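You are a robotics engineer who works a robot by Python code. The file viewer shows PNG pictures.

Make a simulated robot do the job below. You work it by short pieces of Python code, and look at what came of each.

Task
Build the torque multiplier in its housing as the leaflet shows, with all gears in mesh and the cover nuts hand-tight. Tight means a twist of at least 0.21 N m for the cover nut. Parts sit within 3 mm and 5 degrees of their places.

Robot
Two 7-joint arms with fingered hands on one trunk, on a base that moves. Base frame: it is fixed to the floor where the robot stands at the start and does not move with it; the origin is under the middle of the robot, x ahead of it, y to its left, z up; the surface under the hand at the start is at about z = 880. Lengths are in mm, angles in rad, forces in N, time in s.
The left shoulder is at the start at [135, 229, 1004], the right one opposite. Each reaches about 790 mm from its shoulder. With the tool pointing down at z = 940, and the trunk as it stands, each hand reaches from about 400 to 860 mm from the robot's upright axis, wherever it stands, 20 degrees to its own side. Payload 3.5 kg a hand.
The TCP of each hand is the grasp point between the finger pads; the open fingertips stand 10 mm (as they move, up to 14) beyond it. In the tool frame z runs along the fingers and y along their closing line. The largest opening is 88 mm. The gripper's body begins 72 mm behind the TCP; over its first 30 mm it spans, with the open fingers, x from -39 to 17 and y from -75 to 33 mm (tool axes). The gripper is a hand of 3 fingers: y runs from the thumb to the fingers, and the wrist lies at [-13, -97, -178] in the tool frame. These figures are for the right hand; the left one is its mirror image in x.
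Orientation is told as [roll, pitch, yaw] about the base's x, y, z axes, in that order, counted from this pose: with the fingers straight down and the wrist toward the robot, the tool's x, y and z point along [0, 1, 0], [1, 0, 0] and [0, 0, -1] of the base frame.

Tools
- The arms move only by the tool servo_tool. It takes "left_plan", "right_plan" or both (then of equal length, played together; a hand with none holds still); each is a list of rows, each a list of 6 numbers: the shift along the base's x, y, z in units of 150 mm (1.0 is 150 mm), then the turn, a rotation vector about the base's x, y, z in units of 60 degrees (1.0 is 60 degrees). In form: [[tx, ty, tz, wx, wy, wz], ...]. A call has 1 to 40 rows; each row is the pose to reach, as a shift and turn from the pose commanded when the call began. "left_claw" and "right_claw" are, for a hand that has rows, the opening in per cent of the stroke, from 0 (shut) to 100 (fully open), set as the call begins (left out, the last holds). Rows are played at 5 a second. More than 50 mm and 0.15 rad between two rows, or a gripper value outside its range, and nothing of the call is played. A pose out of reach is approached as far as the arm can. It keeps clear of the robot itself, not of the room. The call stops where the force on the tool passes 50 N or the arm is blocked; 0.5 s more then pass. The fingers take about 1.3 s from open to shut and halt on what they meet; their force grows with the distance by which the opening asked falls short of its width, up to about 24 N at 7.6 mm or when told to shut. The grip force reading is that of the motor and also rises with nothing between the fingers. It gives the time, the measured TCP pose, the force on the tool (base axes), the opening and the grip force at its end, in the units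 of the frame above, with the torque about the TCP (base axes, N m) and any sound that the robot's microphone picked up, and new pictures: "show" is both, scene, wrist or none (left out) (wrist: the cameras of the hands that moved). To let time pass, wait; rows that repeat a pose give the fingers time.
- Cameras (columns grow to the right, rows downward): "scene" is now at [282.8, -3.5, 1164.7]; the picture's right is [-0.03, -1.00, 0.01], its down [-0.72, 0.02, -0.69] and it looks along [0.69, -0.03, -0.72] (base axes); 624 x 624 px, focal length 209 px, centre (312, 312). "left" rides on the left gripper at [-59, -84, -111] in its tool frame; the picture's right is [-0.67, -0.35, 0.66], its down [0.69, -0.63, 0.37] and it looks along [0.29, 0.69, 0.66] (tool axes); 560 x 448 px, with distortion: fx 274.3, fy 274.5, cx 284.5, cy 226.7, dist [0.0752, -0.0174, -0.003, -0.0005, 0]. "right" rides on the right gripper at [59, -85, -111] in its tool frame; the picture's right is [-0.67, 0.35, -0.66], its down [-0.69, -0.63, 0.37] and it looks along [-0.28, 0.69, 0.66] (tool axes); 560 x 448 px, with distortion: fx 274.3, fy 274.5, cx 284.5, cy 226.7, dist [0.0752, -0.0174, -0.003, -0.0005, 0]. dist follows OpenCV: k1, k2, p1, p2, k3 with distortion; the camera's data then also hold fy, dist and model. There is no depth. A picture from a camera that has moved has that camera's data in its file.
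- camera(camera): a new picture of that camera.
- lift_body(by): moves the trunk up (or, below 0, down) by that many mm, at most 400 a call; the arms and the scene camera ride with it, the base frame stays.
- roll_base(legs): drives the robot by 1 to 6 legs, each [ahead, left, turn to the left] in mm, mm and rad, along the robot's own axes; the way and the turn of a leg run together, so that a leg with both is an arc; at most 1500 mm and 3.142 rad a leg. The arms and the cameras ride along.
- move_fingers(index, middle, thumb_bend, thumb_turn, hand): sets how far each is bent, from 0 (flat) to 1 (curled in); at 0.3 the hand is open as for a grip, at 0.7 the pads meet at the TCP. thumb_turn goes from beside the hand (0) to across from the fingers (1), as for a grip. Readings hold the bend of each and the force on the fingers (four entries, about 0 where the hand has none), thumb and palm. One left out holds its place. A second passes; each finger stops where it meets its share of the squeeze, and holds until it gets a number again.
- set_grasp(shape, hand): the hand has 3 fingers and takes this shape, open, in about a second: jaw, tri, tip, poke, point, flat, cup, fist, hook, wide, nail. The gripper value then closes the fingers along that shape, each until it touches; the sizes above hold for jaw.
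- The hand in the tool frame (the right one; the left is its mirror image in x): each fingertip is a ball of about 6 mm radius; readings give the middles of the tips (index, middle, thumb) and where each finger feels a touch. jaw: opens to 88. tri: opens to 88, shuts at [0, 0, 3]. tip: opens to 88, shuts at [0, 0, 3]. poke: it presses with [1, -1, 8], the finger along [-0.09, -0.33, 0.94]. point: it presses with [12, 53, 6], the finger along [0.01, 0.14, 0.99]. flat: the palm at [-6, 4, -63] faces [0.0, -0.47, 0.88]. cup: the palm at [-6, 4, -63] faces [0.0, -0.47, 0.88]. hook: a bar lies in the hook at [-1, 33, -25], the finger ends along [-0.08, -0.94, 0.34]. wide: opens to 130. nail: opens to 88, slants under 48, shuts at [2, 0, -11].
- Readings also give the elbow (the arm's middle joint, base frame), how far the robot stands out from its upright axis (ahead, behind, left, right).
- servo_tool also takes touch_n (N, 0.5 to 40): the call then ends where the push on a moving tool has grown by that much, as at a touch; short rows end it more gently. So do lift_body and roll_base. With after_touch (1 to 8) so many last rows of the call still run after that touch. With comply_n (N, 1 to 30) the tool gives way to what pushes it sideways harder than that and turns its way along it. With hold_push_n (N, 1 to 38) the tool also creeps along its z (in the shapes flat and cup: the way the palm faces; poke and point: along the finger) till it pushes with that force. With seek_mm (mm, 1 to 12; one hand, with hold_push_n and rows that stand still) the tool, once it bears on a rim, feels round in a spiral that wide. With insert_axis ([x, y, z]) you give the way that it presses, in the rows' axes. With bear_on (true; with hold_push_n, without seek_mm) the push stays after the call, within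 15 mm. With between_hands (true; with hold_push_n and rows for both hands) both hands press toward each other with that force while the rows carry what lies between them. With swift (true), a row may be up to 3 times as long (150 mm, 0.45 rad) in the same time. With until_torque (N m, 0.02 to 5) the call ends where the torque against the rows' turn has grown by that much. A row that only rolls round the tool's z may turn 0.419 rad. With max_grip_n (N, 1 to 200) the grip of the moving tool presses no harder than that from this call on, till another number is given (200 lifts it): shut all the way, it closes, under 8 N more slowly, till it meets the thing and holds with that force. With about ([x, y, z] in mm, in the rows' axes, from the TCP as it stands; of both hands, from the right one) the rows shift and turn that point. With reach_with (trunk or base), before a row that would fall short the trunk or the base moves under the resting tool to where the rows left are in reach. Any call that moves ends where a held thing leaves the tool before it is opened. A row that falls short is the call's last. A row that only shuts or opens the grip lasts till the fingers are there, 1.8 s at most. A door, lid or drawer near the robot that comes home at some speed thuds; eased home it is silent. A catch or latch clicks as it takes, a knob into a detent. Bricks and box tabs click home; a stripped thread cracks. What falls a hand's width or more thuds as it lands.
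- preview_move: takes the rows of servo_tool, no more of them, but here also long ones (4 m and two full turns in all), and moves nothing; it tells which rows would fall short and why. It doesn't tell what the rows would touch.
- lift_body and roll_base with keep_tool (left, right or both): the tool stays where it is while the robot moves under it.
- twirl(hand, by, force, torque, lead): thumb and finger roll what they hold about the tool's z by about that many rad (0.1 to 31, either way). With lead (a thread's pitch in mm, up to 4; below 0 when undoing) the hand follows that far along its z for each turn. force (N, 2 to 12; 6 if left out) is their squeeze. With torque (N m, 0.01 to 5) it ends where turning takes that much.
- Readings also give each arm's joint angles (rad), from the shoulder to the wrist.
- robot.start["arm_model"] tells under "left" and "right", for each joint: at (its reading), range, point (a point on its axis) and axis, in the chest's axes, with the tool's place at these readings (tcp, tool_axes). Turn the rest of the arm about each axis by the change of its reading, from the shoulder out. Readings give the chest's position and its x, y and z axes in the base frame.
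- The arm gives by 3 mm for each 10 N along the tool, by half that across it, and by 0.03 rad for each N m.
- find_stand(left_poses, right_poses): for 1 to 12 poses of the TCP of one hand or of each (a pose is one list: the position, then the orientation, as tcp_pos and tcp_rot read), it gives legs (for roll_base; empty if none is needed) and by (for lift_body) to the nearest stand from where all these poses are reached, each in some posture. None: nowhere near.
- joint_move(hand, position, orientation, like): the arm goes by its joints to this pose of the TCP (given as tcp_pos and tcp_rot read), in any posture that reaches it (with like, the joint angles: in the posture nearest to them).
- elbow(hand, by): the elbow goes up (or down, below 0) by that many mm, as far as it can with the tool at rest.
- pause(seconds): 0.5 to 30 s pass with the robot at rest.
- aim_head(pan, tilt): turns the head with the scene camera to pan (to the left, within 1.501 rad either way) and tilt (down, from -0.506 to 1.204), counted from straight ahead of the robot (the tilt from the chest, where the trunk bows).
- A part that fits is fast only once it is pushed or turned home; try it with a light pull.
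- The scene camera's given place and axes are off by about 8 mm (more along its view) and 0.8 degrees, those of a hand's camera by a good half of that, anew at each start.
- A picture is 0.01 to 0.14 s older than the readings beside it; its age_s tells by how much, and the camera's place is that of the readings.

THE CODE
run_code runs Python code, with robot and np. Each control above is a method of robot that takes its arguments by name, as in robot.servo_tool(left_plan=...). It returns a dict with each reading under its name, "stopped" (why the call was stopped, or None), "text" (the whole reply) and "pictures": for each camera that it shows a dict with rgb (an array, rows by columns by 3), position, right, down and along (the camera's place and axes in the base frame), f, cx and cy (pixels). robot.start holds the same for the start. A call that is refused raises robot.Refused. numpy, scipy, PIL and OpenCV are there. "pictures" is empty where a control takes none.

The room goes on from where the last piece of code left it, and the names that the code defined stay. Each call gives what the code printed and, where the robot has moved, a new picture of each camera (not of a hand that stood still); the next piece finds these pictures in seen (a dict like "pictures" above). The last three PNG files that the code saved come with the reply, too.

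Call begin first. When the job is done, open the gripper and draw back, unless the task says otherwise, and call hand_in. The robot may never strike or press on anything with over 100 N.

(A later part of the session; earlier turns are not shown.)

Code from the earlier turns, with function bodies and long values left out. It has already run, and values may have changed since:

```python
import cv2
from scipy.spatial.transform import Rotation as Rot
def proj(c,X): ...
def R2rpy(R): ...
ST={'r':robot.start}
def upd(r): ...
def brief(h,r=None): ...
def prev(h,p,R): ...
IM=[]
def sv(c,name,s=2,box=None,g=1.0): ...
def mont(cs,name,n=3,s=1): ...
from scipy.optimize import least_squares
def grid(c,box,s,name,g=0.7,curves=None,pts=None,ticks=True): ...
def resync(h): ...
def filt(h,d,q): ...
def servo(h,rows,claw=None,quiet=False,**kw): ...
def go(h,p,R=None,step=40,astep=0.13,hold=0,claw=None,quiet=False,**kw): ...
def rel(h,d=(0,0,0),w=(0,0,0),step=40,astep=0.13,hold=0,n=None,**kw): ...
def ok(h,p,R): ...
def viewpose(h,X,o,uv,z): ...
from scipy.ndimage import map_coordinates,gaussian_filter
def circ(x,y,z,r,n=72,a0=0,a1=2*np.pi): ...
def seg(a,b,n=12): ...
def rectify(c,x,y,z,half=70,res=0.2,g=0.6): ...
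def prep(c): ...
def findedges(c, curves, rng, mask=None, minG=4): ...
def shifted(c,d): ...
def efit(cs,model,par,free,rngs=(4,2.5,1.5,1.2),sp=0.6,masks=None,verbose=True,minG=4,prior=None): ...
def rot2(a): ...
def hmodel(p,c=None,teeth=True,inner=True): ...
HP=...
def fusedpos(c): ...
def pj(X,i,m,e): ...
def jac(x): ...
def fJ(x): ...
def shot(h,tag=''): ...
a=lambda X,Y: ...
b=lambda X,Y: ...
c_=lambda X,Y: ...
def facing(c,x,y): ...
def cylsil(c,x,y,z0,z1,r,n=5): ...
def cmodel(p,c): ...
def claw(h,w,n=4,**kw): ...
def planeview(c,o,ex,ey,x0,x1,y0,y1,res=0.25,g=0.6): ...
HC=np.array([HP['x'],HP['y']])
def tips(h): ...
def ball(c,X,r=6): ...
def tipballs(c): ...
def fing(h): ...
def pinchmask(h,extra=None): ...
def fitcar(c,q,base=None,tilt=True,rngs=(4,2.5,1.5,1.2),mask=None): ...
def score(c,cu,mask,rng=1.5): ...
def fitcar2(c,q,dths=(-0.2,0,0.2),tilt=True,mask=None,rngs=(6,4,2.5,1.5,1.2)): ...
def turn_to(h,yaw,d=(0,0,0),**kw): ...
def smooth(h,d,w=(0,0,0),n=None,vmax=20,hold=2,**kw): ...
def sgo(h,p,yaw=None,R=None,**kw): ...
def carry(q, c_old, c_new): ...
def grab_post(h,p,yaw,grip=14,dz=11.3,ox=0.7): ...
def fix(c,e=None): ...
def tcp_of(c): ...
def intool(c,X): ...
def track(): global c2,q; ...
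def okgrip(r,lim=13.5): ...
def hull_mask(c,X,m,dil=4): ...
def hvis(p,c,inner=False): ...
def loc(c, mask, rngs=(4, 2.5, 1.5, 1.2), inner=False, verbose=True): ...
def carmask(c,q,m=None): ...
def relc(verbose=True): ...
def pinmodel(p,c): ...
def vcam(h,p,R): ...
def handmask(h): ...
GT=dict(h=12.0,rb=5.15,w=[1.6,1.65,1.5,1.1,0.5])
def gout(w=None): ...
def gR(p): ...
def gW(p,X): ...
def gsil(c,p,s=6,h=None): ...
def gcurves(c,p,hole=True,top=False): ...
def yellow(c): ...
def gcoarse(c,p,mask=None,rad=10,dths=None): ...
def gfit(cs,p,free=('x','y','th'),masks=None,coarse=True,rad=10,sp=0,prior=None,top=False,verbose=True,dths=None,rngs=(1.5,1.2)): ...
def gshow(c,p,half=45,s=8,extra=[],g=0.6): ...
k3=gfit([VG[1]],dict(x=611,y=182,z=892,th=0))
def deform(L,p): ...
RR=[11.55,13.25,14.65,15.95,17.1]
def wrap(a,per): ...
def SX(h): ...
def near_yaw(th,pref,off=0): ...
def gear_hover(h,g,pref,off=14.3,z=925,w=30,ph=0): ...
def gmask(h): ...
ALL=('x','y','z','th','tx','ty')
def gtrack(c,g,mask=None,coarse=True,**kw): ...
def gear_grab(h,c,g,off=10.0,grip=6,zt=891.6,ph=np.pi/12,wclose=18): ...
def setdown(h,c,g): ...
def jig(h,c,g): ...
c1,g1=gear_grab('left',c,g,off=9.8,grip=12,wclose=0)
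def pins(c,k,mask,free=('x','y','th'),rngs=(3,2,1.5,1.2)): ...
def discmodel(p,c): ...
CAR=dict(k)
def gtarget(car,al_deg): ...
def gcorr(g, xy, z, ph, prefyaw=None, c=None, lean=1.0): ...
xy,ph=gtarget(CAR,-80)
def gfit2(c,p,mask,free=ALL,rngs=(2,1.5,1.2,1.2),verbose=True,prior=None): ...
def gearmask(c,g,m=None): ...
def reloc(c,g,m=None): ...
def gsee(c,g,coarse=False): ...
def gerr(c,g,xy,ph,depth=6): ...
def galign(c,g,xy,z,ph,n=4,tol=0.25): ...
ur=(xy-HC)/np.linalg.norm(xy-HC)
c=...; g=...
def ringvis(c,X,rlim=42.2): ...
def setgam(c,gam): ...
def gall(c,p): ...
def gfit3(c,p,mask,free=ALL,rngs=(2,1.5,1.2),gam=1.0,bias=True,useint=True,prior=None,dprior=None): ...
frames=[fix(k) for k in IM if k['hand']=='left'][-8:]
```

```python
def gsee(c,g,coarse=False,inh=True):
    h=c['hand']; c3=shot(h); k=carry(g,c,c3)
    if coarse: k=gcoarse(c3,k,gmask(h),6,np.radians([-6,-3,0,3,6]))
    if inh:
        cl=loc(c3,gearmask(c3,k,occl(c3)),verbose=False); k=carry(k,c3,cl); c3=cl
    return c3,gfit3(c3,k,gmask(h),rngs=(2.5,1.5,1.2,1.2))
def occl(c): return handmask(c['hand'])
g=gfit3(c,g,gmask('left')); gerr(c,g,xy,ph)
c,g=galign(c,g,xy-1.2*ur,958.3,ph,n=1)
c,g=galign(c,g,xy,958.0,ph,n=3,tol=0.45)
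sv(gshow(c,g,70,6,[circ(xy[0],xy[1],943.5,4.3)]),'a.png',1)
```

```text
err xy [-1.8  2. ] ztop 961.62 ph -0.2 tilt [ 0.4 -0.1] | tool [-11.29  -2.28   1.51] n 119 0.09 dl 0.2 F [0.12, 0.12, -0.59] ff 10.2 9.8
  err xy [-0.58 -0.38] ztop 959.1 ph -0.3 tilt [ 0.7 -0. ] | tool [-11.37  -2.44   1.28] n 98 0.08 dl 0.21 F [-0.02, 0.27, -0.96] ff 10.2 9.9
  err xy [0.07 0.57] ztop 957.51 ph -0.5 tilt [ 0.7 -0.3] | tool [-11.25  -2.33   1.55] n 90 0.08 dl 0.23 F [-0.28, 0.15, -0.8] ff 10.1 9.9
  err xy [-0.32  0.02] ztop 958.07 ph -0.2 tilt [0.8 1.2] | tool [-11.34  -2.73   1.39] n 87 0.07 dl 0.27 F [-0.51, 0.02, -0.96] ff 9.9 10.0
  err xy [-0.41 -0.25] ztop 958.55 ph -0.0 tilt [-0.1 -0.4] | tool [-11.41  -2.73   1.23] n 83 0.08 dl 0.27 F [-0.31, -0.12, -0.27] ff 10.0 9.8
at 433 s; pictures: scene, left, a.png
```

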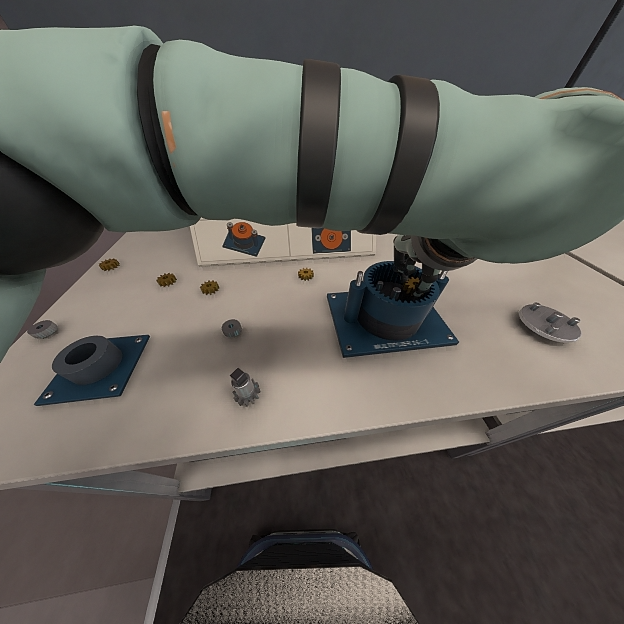

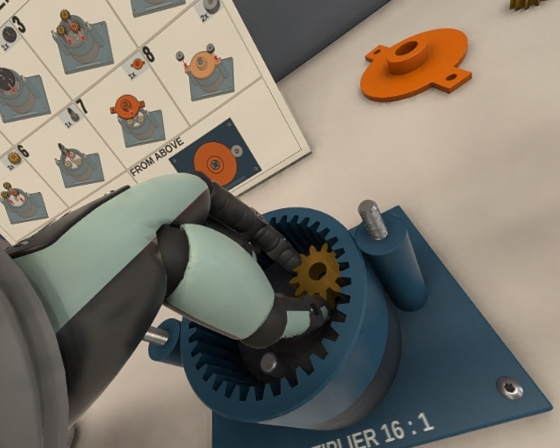

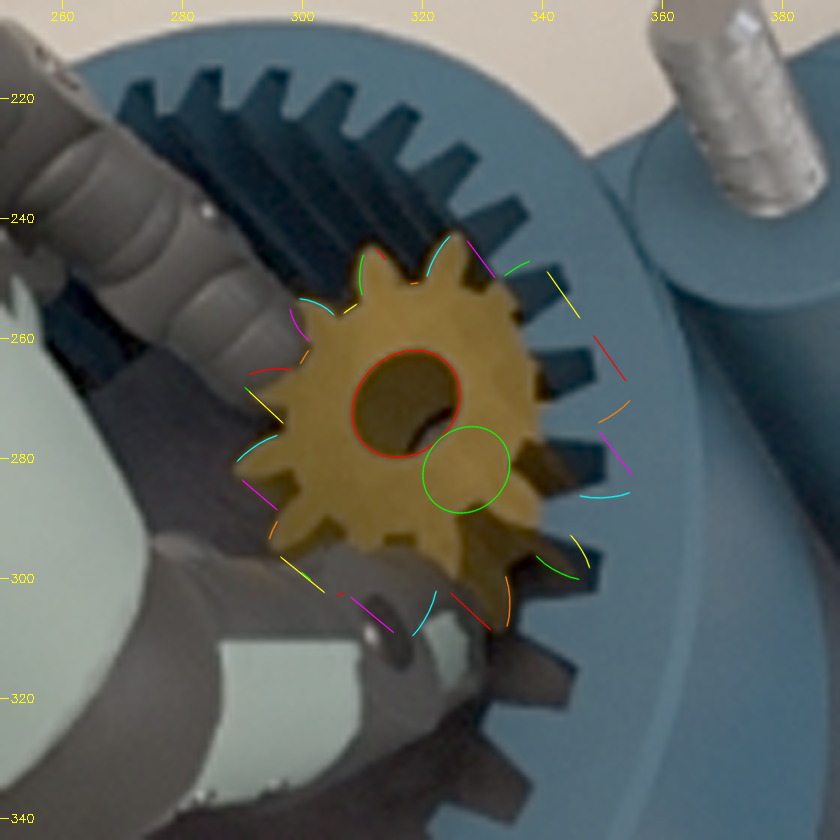

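```python
def gdown(c,g,xy,ph,steps,corr=0.0):
    h=c['hand']
    for dz in steps:
        e=gW(g,np.array([[0,0,-10]]))[0][:2]-xy
        r=rel(h,[-corr*e[0],-corr*e[1],-dz],step=1,hold=3,touch_n=2.5,quiet=True); c,g=gsee(c,g); gerr(c,g,xy,ph)
        if r['stopped'] or np.hypot(g['tx'],g['ty'])>np.radians(3.5) or r[h+'_mean force'][2]>0.8: break
    return c,g
c,g=gdown(c,g,xy,ph,[2,1.5,1.5,1.5])
sv(gshow(c,g,70,6),'a.png',1)
```

```text
err xy [-0.99 -0.57] ztop 957.85 ph -0.2 tilt [-2.2 -0.5] | tool [-11.6   -3.24   0.2 ] n 81 0.08 dl 0.27 F [-0.79, 0.63, 1.12] ff 9.8 10.4
at 435 s; pictures: scene, a.png
```

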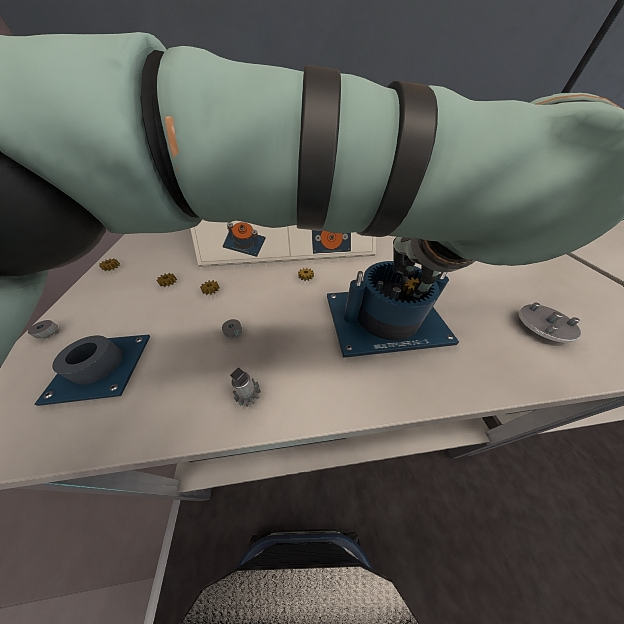

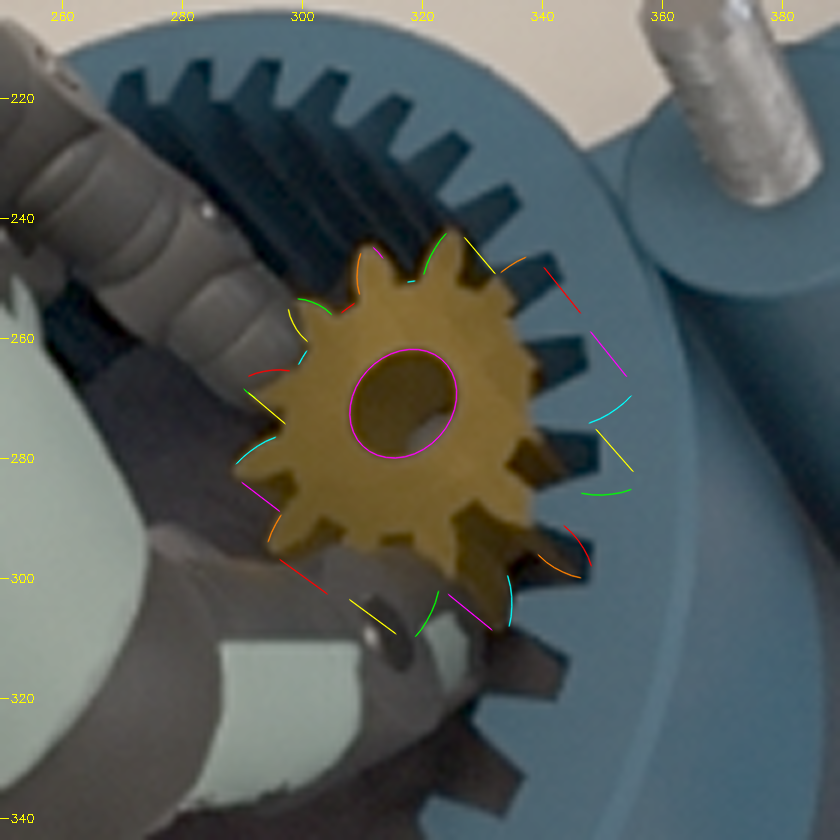

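```python
def wiggle(h,rad=1.2,n=16,dz=0,turns=2,a0=0,hold=3,**kw):
    s=np.arange(1,n+1)/n; r=rad*np.minimum(1,np.minimum(s*3,(1-s)*5)); a=a0+2*np.pi*turns*s
    rows=[np.r_[ri*np.cos(ai)/150,ri*np.sin(ai)/150,dz*si/150,0,0,0] for ri,ai,si in zip(r,a,s)]; rows+=[rows[-1]]*hold
    return servo(h,rows,quiet=True,**kw)
rel('left',[-0.5,0.4,0],hold=4,quiet=True); c,g=gsee(c,g); gerr(c,g,xy,ph)
wiggle('left',1.2,20); c,g=gsee(c,g); gerr(c,g,xy,ph); print(c['p'])
sv(gshow(c,g,70,6),'a.png',1)
```

```text
err xy [-0.35  0.43] ztop 956.59 ph -0.3 tilt [-2.8 -1.2] | tool [-11.18  -2.61   1.22] n 87 0.09 dl 0.26 F [-1.15, 0.2, 0.13] ff 9.5 10.4
  err xy [-0.12  0.69] ztop 956.4 ph -0.5 tilt [-1.  -1.1] | tool [-10.74  -2.43   1.47] n 88 0.09 dl 0.26 F [-0.05, -0.31, -0.54] ff 10.0 9.7
[ 535.66 -173.03  955.15]
at 441 s; pictures: scene, a.png
```

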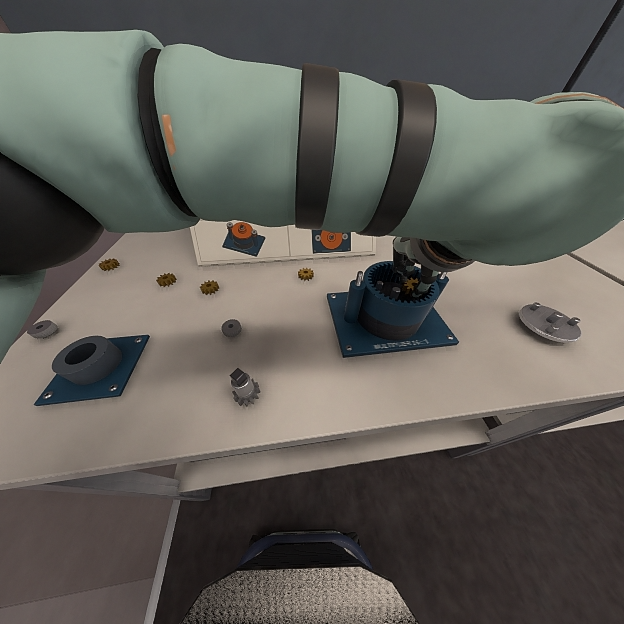

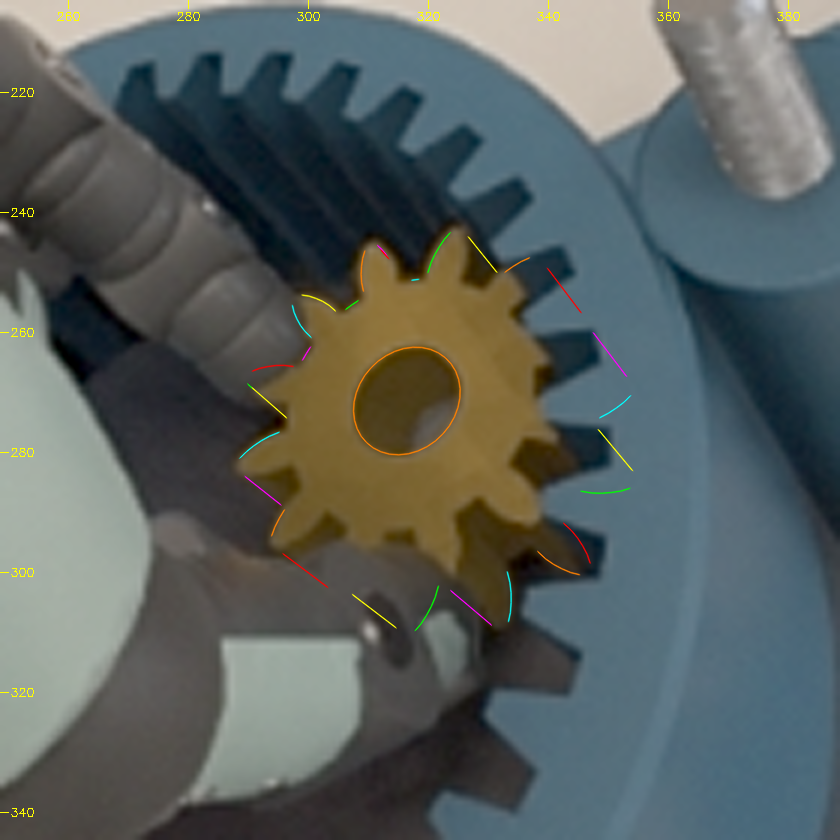

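```python
c,g=gdown(c,g,xy,ph,[1.5,1.5,2,2]); print(c['p'])
sv(gshow(c,g,70,6),'a.png',1)
```

```text
err xy [0.24 0.72] ztop 954.93 ph -0.8 tilt [-3.2 -1.5] | tool [-10.62  -2.35   1.44] n 85 0.07 dl 0.22 F [-0.45, -0.22, -0.43] ff 9.7 10.1
  err xy [-0.35  0.51] ztop 954.36 ph -0.6 tilt [-4.4 -1.3] | tool [-10.93  -2.7    0.7 ] n 79 0.08 dl 0.24 F [-0.21, -0.62, -0.56] ff 9.7 9.8
[ 535.67 -172.78  952.35]
at 443 s; pictures: scene, a.png
```

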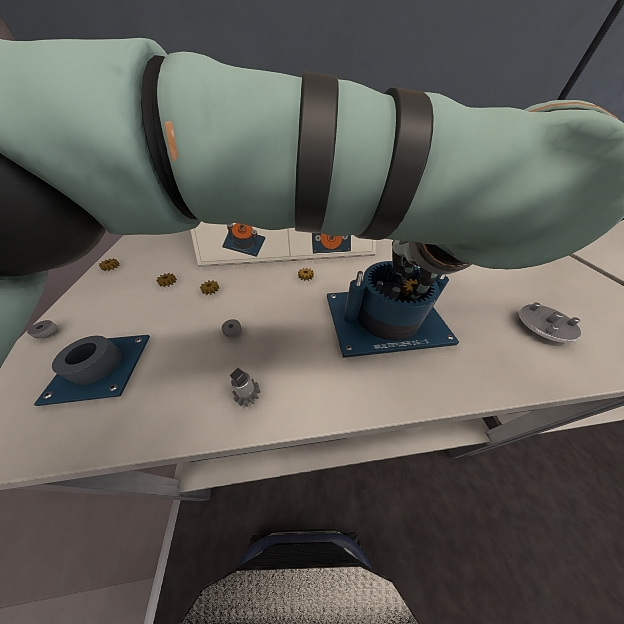

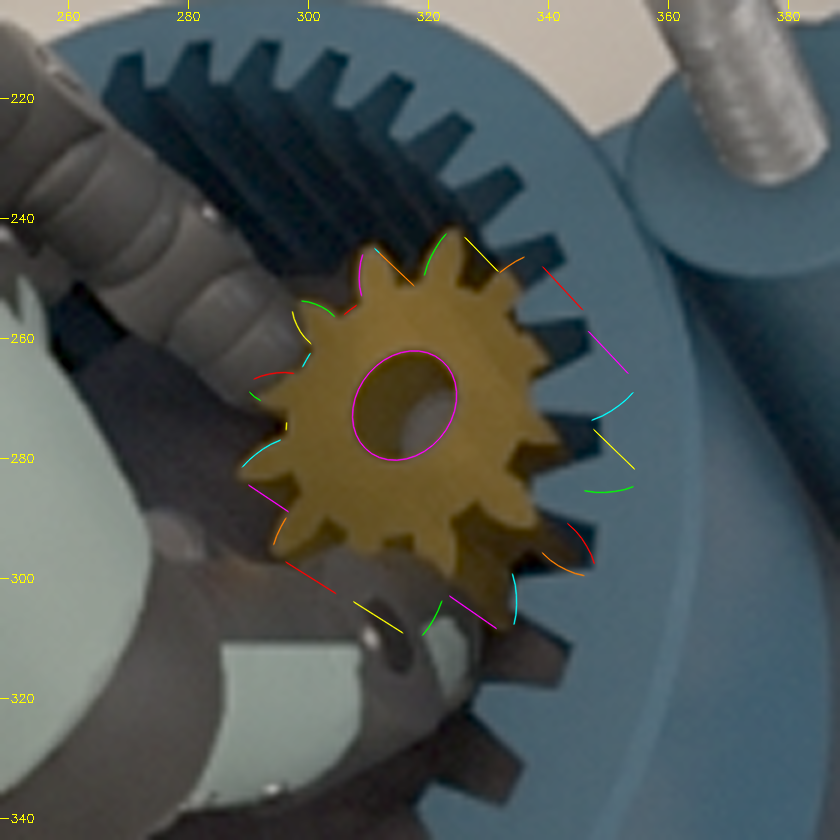

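```python
w=np.radians([2.5,0.8,0]); X=gW(g,np.array([[0,0,-10]]))[0]; d=Rot.from_rotvec(w).apply(c['p']-X)+X-c['p']
rel('left',d+[0,-0.4,-1],w,n=3,hold=3,quiet=True); c,g=gsee(c,g); gerr(c,g,xy,ph)
c,g=gdown(c,g,xy,ph,[2,2]); print(c['p'])
im1=gshow(c,g,70,6)
claw('left',25,8); fing('left'); brief('left'); c=shot('left')
mont([im1,gshow(c,g,70,6)],'m.png',2)
```

```text
err xy [-1.12 -0.15] ztop 953.37 ph -0.3 tilt [0.7 0.3] | tool [-11.14  -3.09   0.38] n 62 0.08 dl 0.31 F [0.28, -1.0, -0.58] ff 10.0 9.5
  err xy [-0.75 -0.3 ] ztop 951.4 ph -0.6 tilt [1.6 0.4] | tool [-11.02  -3.17   0.54] n 59 0.1 dl 0.2 F [-0.13, 0.07, -0.48] ff 10.1 9.7
  err xy [-0.51 -0.5 ] ztop 948.97 ph -0.9 tilt [ 1.6 -0.7] | tool [-10.95  -3.23   0.67] n 57 0.09 dl 0.21 F [-0.74, -0.05, -0.63] ff 9.8 10.1
[ 536.07 -174.18  947.4 ]
  tips [[0.3, 16.4, 2.6], [7.6, -3.4, -44.2], [1.2, -17.8, 2.2]] ff [1.0, 0.1, 0.0, 0.0, 2.5, 0.0] w 25.6 gf 2.8 meanF [-0.44, 0.47, -0.17]
left t 448.9 pos [535.5, -174.1, 947.5] rot [-0.209, -0.018, 0.275] F [-1.1, 0.6, 0.3] M [0.0, 0.01, -0.03] w 25.6 gf 2.8 stop None
at 449 s; pictures: scene, left, m.png
```

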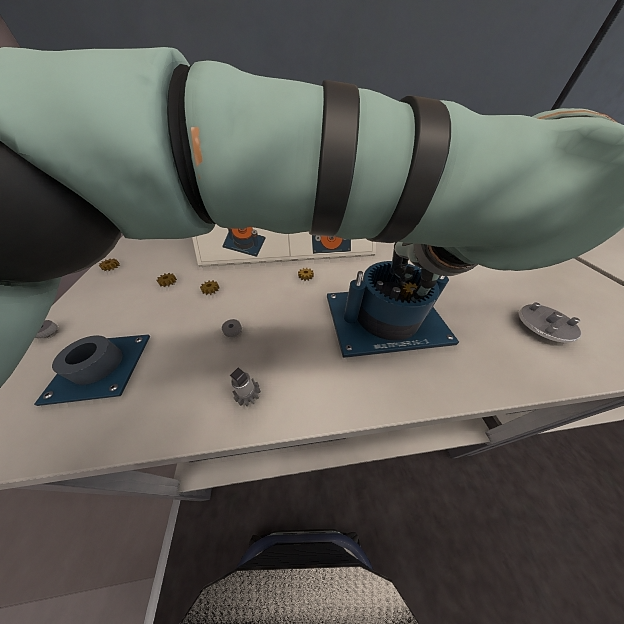

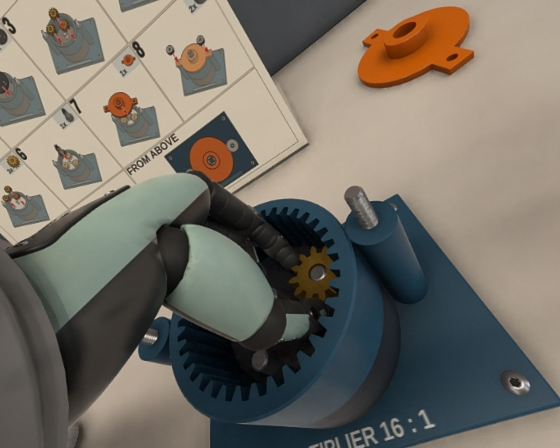

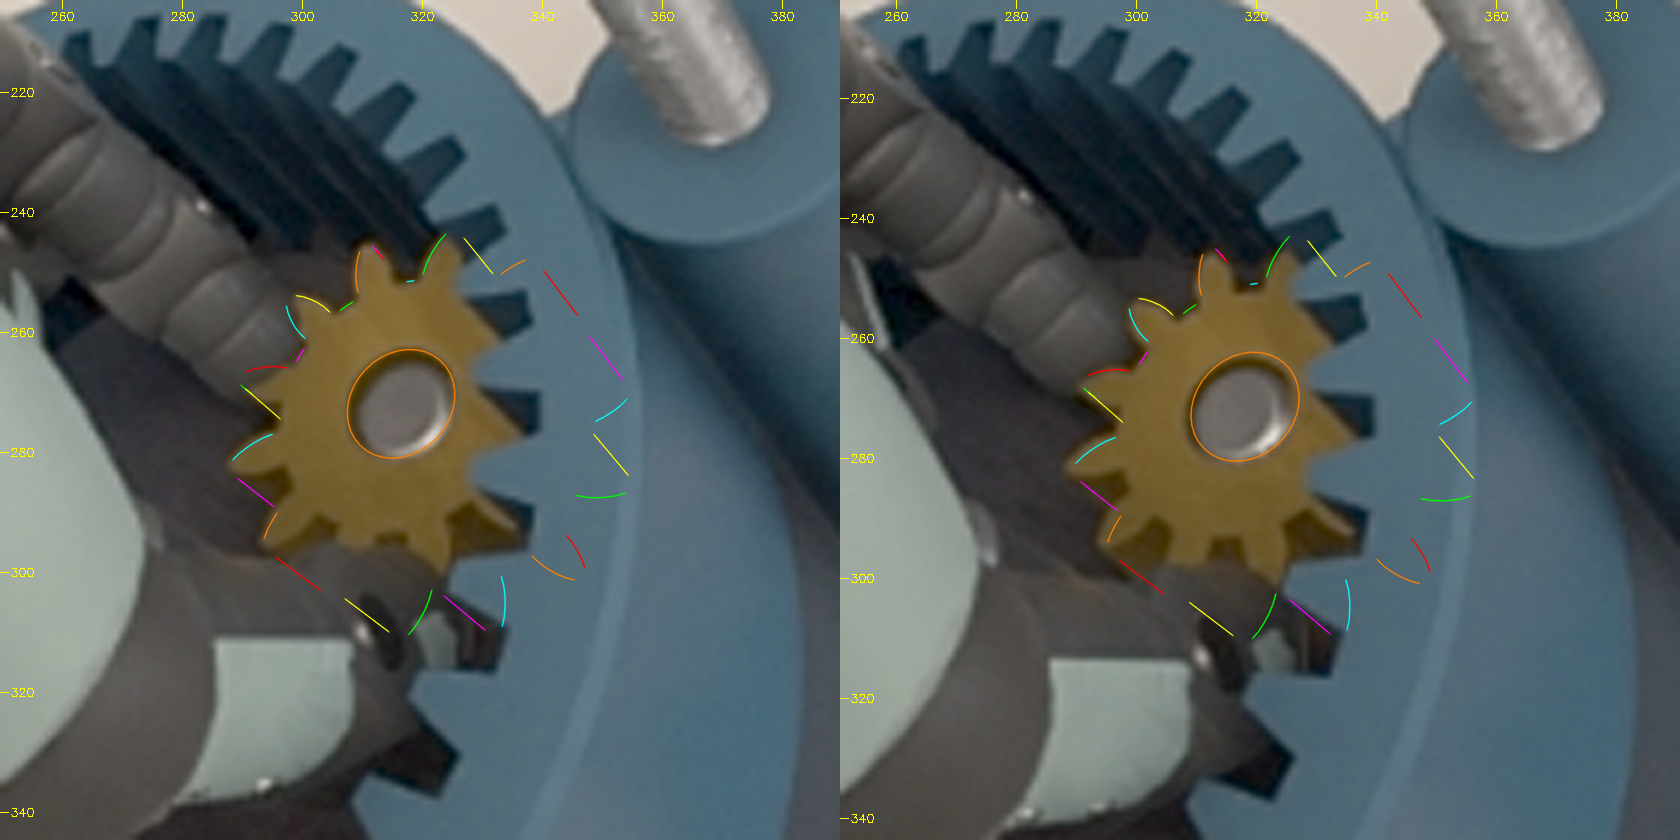

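```python
claw('left',29,6); fing('left')
r=rel('left',np.r_[-1.5*ur,10],step=2,hold=2,touch_n=3); fing('left')
r=rel('left',np.r_[-6*ur,30],step=6,hold=1,quiet=True); rel('left',[0,0,35],quiet=True)
def inspect(h,o,z=1020,X=(532,-155,945)):
    p_,R=viewpose(h,X,o,(410,240) if h=='left' else (150,245),z); go(h,p_,R,hold=2,quiet=True); return loc(shot(h),handmask(h),verbose=False)
ci1=inspect('left',[0,0.1,-1.0])
k1=gfit3(ci1,dict(x=xy[0],y=xy[1],z=945,th=ph,tx=0,ty=0),handmask('left'),rngs=(3,2,1.5,1.2)); print({a:round(b,3) for a,b in k1.items()})
k1=gfit3(ci1,dict(k1,tx=0,ty=0),handmask('left'),free=('x','y','z','th')); print({a:round(b,3) for a,b in k1.items()},xy,ph)
grid(ci1,(310,140,510,340),5,'a.png',0.5,pinmodel(CAR,ci1))
```

```text
tips [[-0.4, 19.4, 3.2], [6.5, -2.6, -42.8], [1.4, -20.0, 1.6]] ff [0.1, 0.0, 0.0, 0.0, 0.3, 0.0] w 27.9 gf 0.2 meanF [-0.65, 0.25, -0.42]
left t 452.1 pos [535.6, -171.9, 957.6] rot [-0.209, -0.018, 0.277] F [-0.2, -1.2, 0.1] M [-0.02, -0.01, 0.01] w 30.7 gf 0.1 stop None
  tips [[-0.8, 20.0, 3.1], [8.0, -2.8, -40.2], [0.3, -21.6, 2.0]] ff [0.0, 0.0, 0.0, 0.0, 0.0, 0.0] w 30.7 gf 0.1 meanF [-0.18, -0.5, -0.32]
{'x': 537.268, 'y': -184.141, 'z': 946.021, 'th': -1.571, 'tx': -0.01, 'ty': -0.012, 'b0': 0.168, 'b1': 0.356, 'b2': 0.107, 'n': 296, 'res': 0.141, 'dl': 0.168}
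{'x': 537.363, 'y': -184.285, 'z': 945.741, 'th': -1.573, 'tx': 0, 'ty': 0, 'b0': 0.17, 'b1': 0.397, 'b2': 0.126, 'n': 299, 'res': 0.154, 'dl': 0.17} [ 536.48 -184.84] -1.5446828461928526
at 457 s; pictures: scene, left, a.png
```

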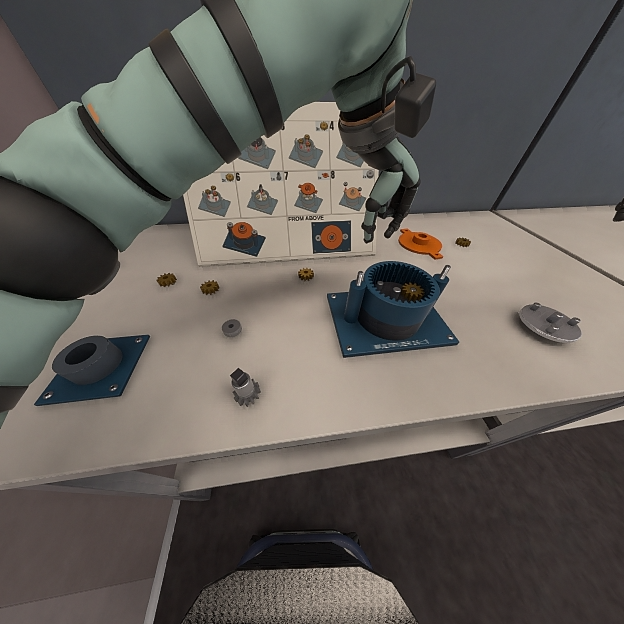

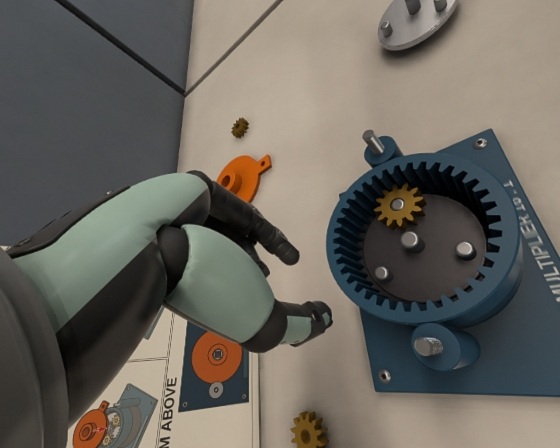

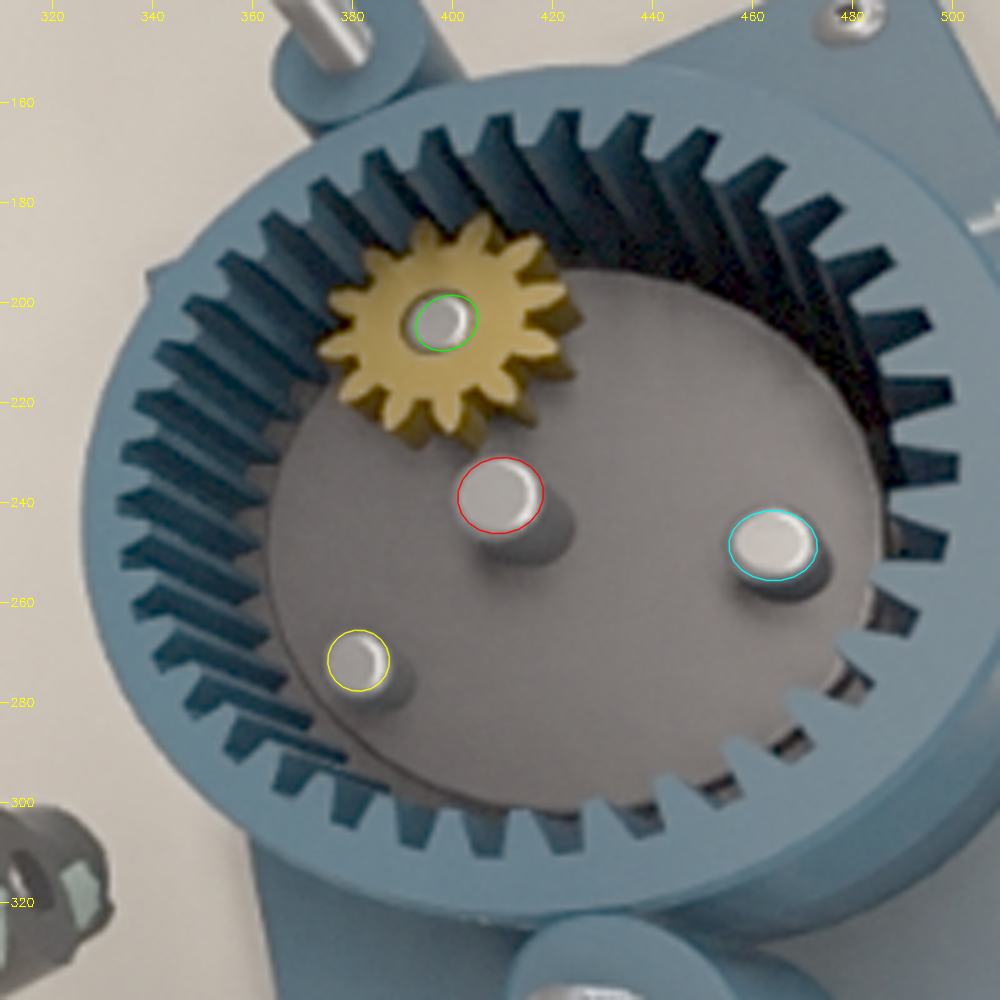

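```python
def gfit3(c,p,mask,free=ALL,rngs=(2,1.5,1.2),gam=1.0,bias=True,useint=True,prior=None,dprior=None):
    p=dict(p); c=setgam(c,gam)
    for b in('b0','b1','b2'): p[b]=0.
    fr=list(free)+['b0','b1','b2']
    for rng in rngs:
        L,kind=gall(c,p); X=np.vstack(L); E=findedges(c,[gW(p,a) for a in L],rng,mask); idx=E[:,0].astype(int); kd=kind[idx]
        u=proj(c,gW(p,X[idx]))
        r_=np.hypot(X[idx,0],X[idx,1]); a=np.arctan2(X[idx,1],X[idx,0]); da=wrap(a,np.pi/6); root=(r_<RR[0]+0.05)
        er=np.c_[np.cos(a),np.sin(a),0*a]; et=np.c_[-np.sin(a),np.cos(a),0*a]*np.sign(da)[:,None]
        N=np.where(root[:,None],er,et+0.35*er*(r_[:,None]>14)); N[r_>17]=(er+0.8*et)[r_>17]
        m,lo,s=gsil(c,p); ms=cv2.GaussianBlur(m,(0,0),s*0.5).astype(float); smp=lambda v:map_coordinates(ms,[(v[:,1]-lo[1])*s,(v[:,0]-lo[0])*s],order=1)
        sg=np.where(kd==0,np.sign(smp(u-0.6*E[:,3:5])-smp(u+0.6*E[:,3:5])),np.sign(((proj(c,gW(p,X[idx]+0.3*N))-u)*E[:,3:5]).sum(1)))
        Y=yellow(c); sy=lambda I,v:map_coordinates(I,[v[:,1],v[:,0]],order=1,mode='nearest'); nn=E[:,3:5]*sg[:,None]
        good=(kd==2)|((kd==0)&(sy(Y,E[:,1:3]-1.0*nn)-sy(Y,E[:,1:3]+1.3*nn)>0.25))|((kd==1)&useint&(sy(c['_f'][0],E[:,1:3]-1.0*nn)-sy(c['_f'][0],E[:,1:3]+1.0*nn)>12))
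        def f(x):
            k=dict(p,**dict(zip(fr,x))); b=np.array([k['b0'],k['b1'],k['b2']]); r=((proj(c,gW(k,X[idx]))-E[:,1:3])*E[:,3:5]).sum(1)+sg*b[kd]
            o=[(r*E[:,5]*good)/0.3,(b-[0.15,0.35,0.08])/0.2]
            if prior: o.append([(k[a]-m_)/s_ for a,(m_,s_) in prior.items()])
            if dprior: o.append(np.full(9,(np.linalg.norm(np.array([k['x'],k['y'],k['z']])-c['position'])-dprior[0])/dprior[1]/3))
            return np.concatenate(o)
        r=least_squares(f,[p[k] for k in fr],loss='cauchy',f_scale=1.2,max_nfev=25); p.update(zip(fr,map(float,r.x)))
    p['n']=int(good.sum()); p['res']=float(np.median(np.abs(r.fun[:len(idx)][good]))*0.3); p['dl']=p['b0']; p['dist']=float(np.linalg.norm(np.array([p['x'],p['y'],p['z']])-c['position']))
    return p
DP=None
def gsee(c,g,coarse=False,inh=True):
    h=c['hand']; c3=shot(h); k=carry(g,c,c3)
    if coarse: k=gcoarse(c3,k,gmask(h),6,np.radians([-6,-3,0,3,6]))
    if inh:
        cl=loc(c3,gearmask(c3,k,occl(c3)),verbose=False); k=carry(k,c3,cl); c3=cl
    return c3,gfit3(c3,k,gmask(h),rngs=(2.5,1.5,1.2,1.2),dprior=DP)
for z in(944.5,945.5):
    k1=gfit3(ci1,dict(k1,tx=0,ty=0,z=z),handmask('left'),free=('x','y','th')); print(z,k1['x'],k1['y'],k1['res'],np.hypot(k1['x']-HP['x'],k1['y']-HP['y']))
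CAR,_=efit([ci1],discmodel,CAR,['x','y','th'],rngs=(2,1.5,1.2),sp=0); print(np.degrees(CAR['th']))
def pick_gear(h,g,pref,grip=9):
    global DP; DP=None
    c,g=gear_hover(h,g,np.radians(pref),off=9.8,w=34,ph=np.pi/12)
    return gear_grab(h,c,g,off=9.8,grip=grip,wclose=0)
go('left',[570,50,1020],[0,0,-0.8],quiet=True)
c1,g1=pick_gear('left',k3,-50)
smooth('left',[0,0,12],n=4,hold=4,quiet=True); fing('left'); c,g=gsee(c1,g1,True,False); gerr(c,g,xy,ph)
sv(gshow(c,g,70,6),'a.png',1)
```

```text
944.5 537.6858387583544 -184.8672022716215 0.14843549034974013 30.436575917570764
945.5 537.4286490780258 -184.3969999041737 0.15435226289078338 29.92595314398324
{'x': 532.129, 'y': -155.329, 'th': -1.393} med 0.339 n [137]
-79.79157653012048
yaw -58.552526772283215 every row is in reach
   gear sc 161 pos [613.72 182.32 892.  ] th -13.5 tilt [0. 0.] tool [-11.28   0.55  32.82]
   gear sc 103 pos [613.18 182.78 891.92] th -13.5 tilt [0. 0.] tool [-9.64 -1.38  1.59]
  tips [[0.0, 23.3, 3.2], [6.6, -2.8, -39.6], [-0.5, -23.0, 2.4]] ff [0.0, 0.0, 0.0, 0.0, 0.0, 0.0] w 35.1 gf 0.0 meanF [-0.46, -0.1, 0.08]
   gear sc 90 pos [613.18 183.35 892.06] th -13.4 tilt [0. 0.] tool [-9.85  0.12 -0.42]
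  tips [[-0.1, 16.0, 3.7], [7.2, -2.9, -47.4], [-0.3, -17.9, 1.6]] ff [3.7, 0.0, 0.0, 0.0, 3.8, 0.0] w 22.7 gf 4.2 meanF [-0.05, 0.05, -0.06]
   gear sc 96 pos [612.1  183.31 891.99] th -11.4 tilt [0. 0.] tool [-10.76  -0.5   -0.36]
  tips [[-0.1, 16.0, 3.7], [7.2, -2.9, -47.4], [0.8, -16.5, 2.1]] ff [3.7, 0.0, 0.0, 0.0, 3.6, 0.0] w 22.7 gf 3.9 meanF [0.04, 0.1, -0.48]
  err xy [ 75.48 367.51] ztop 902.95 ph -13.3 tilt [ 3.8 -6.6] | tool [-11.29  -1.     0.35] n 163 0.12 dl -0.05 F [0.04, 0.1, -0.48] ff 3.7 3.6
at 469 s; pictures: scene, left, a.png
```

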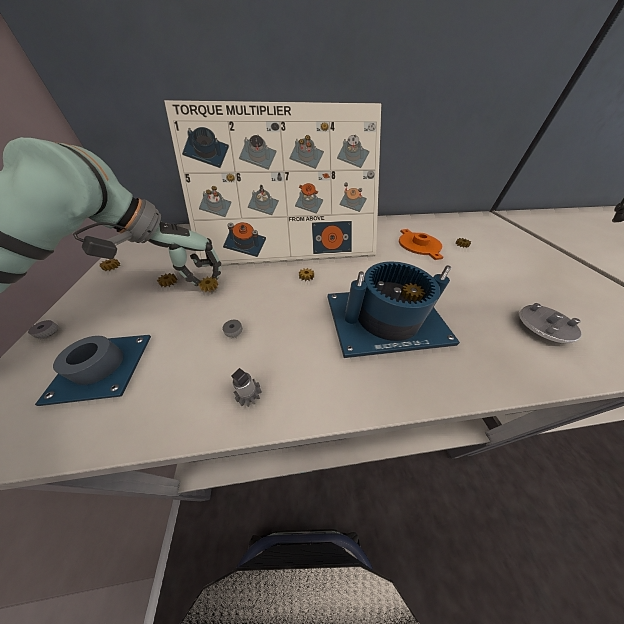

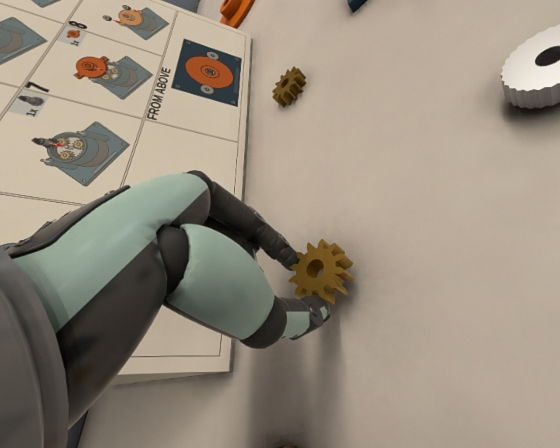

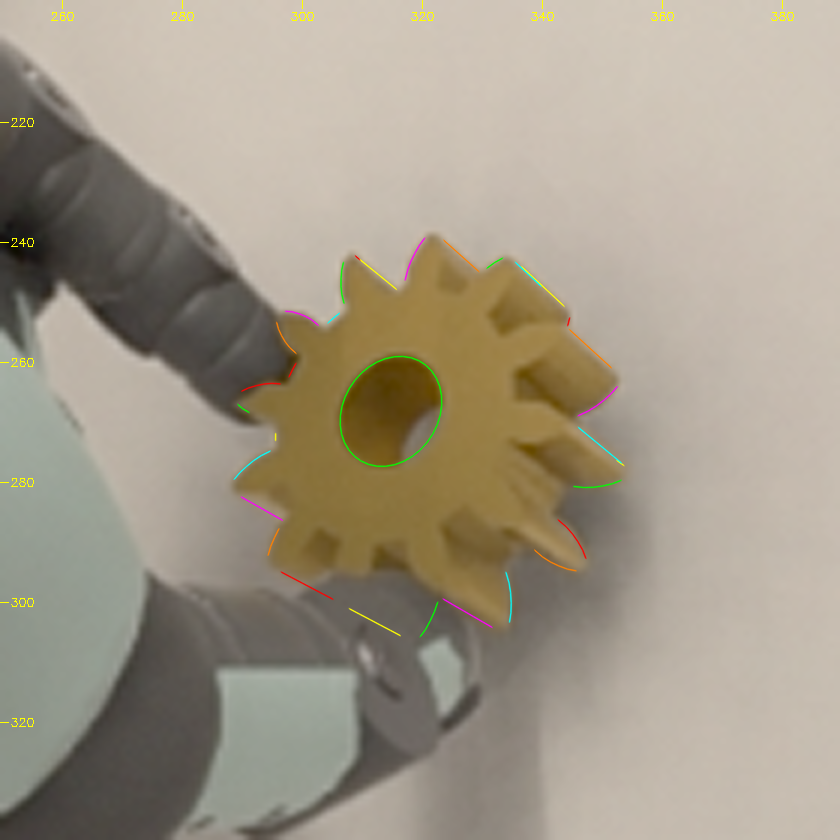

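```python
def to_housing(h,c,g,al,via,prefyaw):
    global DP,xy,ph,ur
    DP=None; xy,ph=gtarget(CAR,al); ur=(xy-HC)/np.linalg.norm(xy-HC); print(xy,np.degrees(ph))
    smooth(h,[0,0,70],vmax=15,quiet=True); sgo(h,via[:3],np.radians(via[3]),vmax=25,quiet=True); c,g=gsee(c,g,True,False)
    d,w=gcorr(g,xy-3*ur,1020,ph,np.radians(prefyaw),c)
    Rn=Rot.from_rotvec(w).as_matrix()@c['R']; print(np.degrees(R2rpy(Rn)),prev(h,c['p']+d-[0,0,70],Rn).split('\n')[0][:200])
    smooth(h,d,w,vmax=20,quiet=True); smooth(h,[0,0,-32],vmax=10,hold=3,quiet=True); fing(h); c,g=gsee(c,g,True); gerr(c,g,xy-3*ur,ph)
    c,g=galign(c,g,xy-3*ur,982,ph,n=2,tol=0.8); return c,g
c,g=to_housing('left',c,g,160,[540,20,1025,-80],-107); print(g['dist'],np.degrees(R2rpy(c['R'])))
sv(gshow(c,g,70,6,[circ(xy[0],xy[1],944.5,4.0)]),'a.png',1)
```

```text
[ 503.9  -145.17] 148.166980967718
[ -11.18    0.4  -106.34] every row is in reach
  tips [[-0.1, 16.0, 3.7], [6.6, -2.8, -49.6], [0.0, -15.8, 2.4]] ff [8.7, 0.0, 0.0, 0.1, 8.7, 0.1] w 19.8 gf 8.6 meanF [0.19, 0.17, -0.55]
  err xy [-1.08 -1.22] ztop 988.19 ph -0.1 tilt [ 0.  -0.8] | tool [-11.02  -0.72   1.94] n 142 0.1 dl 0.04 F [0.19, 0.17, -0.55] ff 8.7 8.7
  err xy [-0.64  0.85] ztop 983.0 ph 1.1 tilt [-0.2  0.1] | tool [-11.65  -1.15   1.08] n 137 0.09 dl 0.0 F [0.08, -0.13, -0.46] ff 8.7 8.9
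  err xy [ 0.09 -0.46] ztop 982.06 ph 0.3 tilt [ 0.1 -0.3] | tool [-11.68  -1.21   1.01] n 138 0.1 dl 0.03 F [0.1, 0.14, -0.57] ff 8.7 8.8
147.29612844775608 [ -11.84    0.58 -107.3 ]
at 482 s; pictures: scene, left, a.png
```

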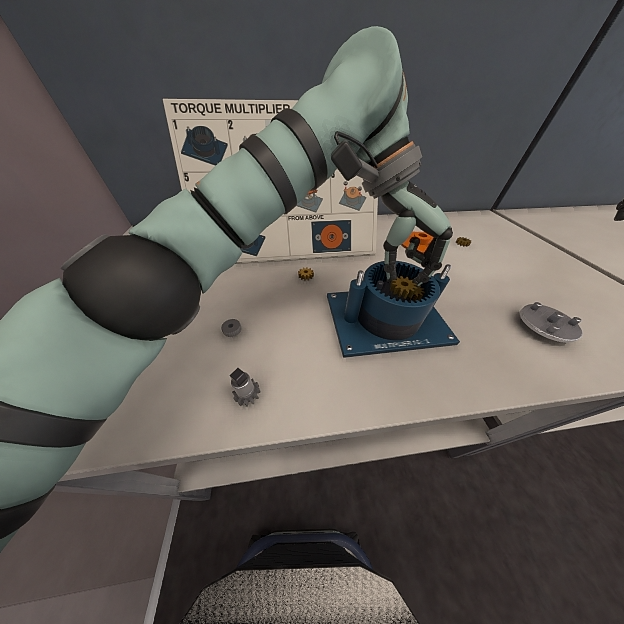

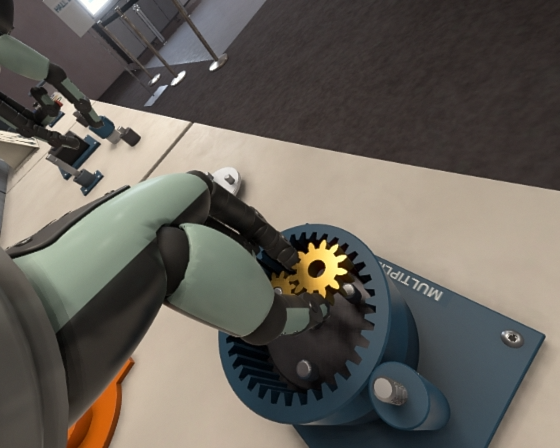

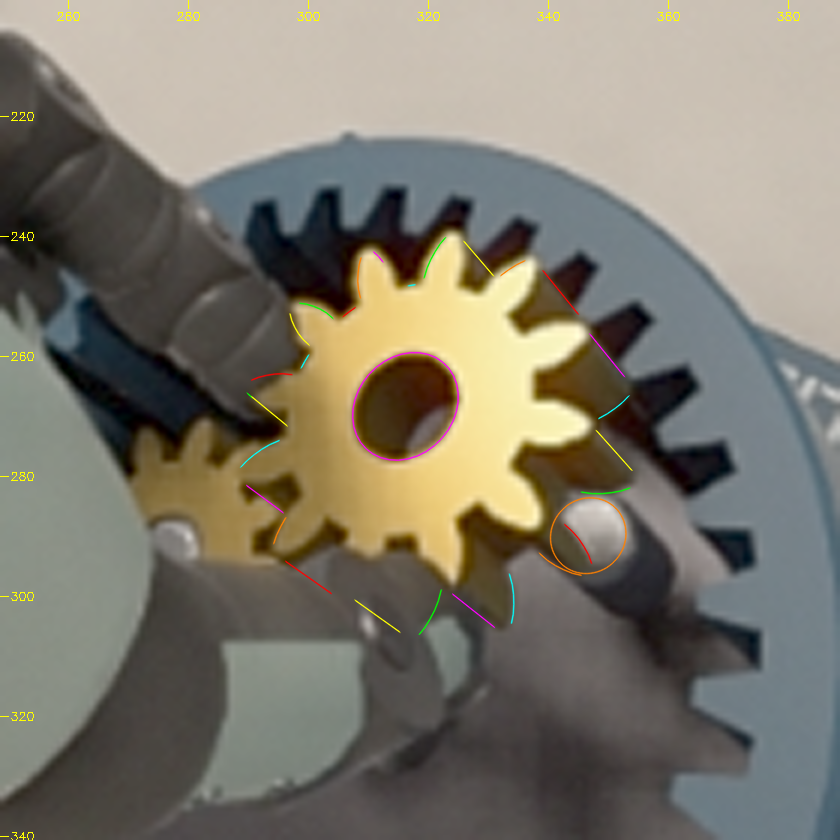

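```python
def into_ring(c,g,zs=(973,966,960)):
    h=c['hand']
    for z in zs:
        e=gW(g,np.array([[0,0,-6]]))[0][:2]-(xy-3*ur)
        r=rel(h,[-0.7*e[0],-0.7*e[1],z-g['z']],step=2,hold=3,touch_n=2,quiet=True); c,g=gsee(c,g); gerr(c,g,xy-3*ur,ph)
        if r['stopped'] or np.hypot(g['tx'],g['ty'])>0.08: return c,g,False
    c,g=galign(c,g,xy-1.2*ur,zs[-1]-0.3,ph,n=1)
    c,g=galign(c,g,xy,zs[-1]-0.7,ph,n=3,tol=0.45)
    return c,g,True
DP=(148.0,0.3)
c,g,good=into_ring(c,g)
if good: c,g=gdown(c,g,xy,ph,[1.5,1.5,1.5,1.5],corr=0.3)
print(c['p']); sv(gshow(c,g,70,6),'a.png',1)
```

```text
err xy [-0.3  -0.48] ztop 972.28 ph 0.3 tilt [ 0.1 -0.5] | tool [-11.48  -0.84   1.53] n 148 0.11 dl 0.12 F [0.01, -0.1, -0.56] ff 8.7 8.8
  err xy [-0.06 -0.25] ztop 965.83 ph 0.3 tilt [-0.  -0.2] | tool [-11.51  -0.86   1.53] n 128 0.08 dl 0.08 F [0.05, -0.08, -0.49] ff 8.7 8.8
  err xy [ 0.27 -0.03] ztop 960.16 ph 0.3 tilt [ 0.  -0.7] | tool [-11.51  -0.91   1.47] n 117 0.09 dl 0.2 F [0.28, 0.14, -0.32] ff 8.7 8.8
  err xy [0.55 0.1 ] ztop 959.44 ph 0.2 tilt [-0.  -0.4] | tool [-11.52  -0.92   1.48] n 100 0.08 dl 0.29 F [0.02, 0.01, -0.81] ff 8.6 8.9
  err xy [-0.6   0.44] ztop 959.6 ph 0.2 tilt [-0.  -0.5] | tool [-11.49  -0.89   1.54] n 79 0.09 dl 0.14 F [0.21, 0.19, -0.24] ff 8.7 8.8
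  err xy [0.03 0.12] ztop 958.89 ph 0.3 tilt [-0.1 -0.7] | tool [-11.5   -0.91   1.52] n 86 0.09 dl 0.14 F [0.09, 0.2, -0.19] ff 8.7 8.8
  err xy [-0.25 -0.08] ztop 958.21 ph 0.1 tilt [-0.   0.1] | tool [-11.43  -0.93   1.54] n 84 0.08 dl 0.13 F [0.12, 0.22, -0.82] ff 8.5 9.1
  err xy [ 0.07 -0.18] ztop 956.37 ph 0.4 tilt [1.2 2.8] | tool [-11.37  -0.67   1.27] n 97 0.09 dl 0.22 F [-0.26, 0.17, -0.03] ff 8.6 9.4
  err xy [-0.12 -0.26] ztop 955.99 ph -0.1 tilt [1.7 3.8] | tool [-11.07  -0.65   1.1 ] n 93 0.1 dl 0.26 F [1.22, 0.97, 1.6] ff 8.7 10.4
[ 514.55 -149.5   954.78]
at 493 s; pictures: scene, left, a.png
```

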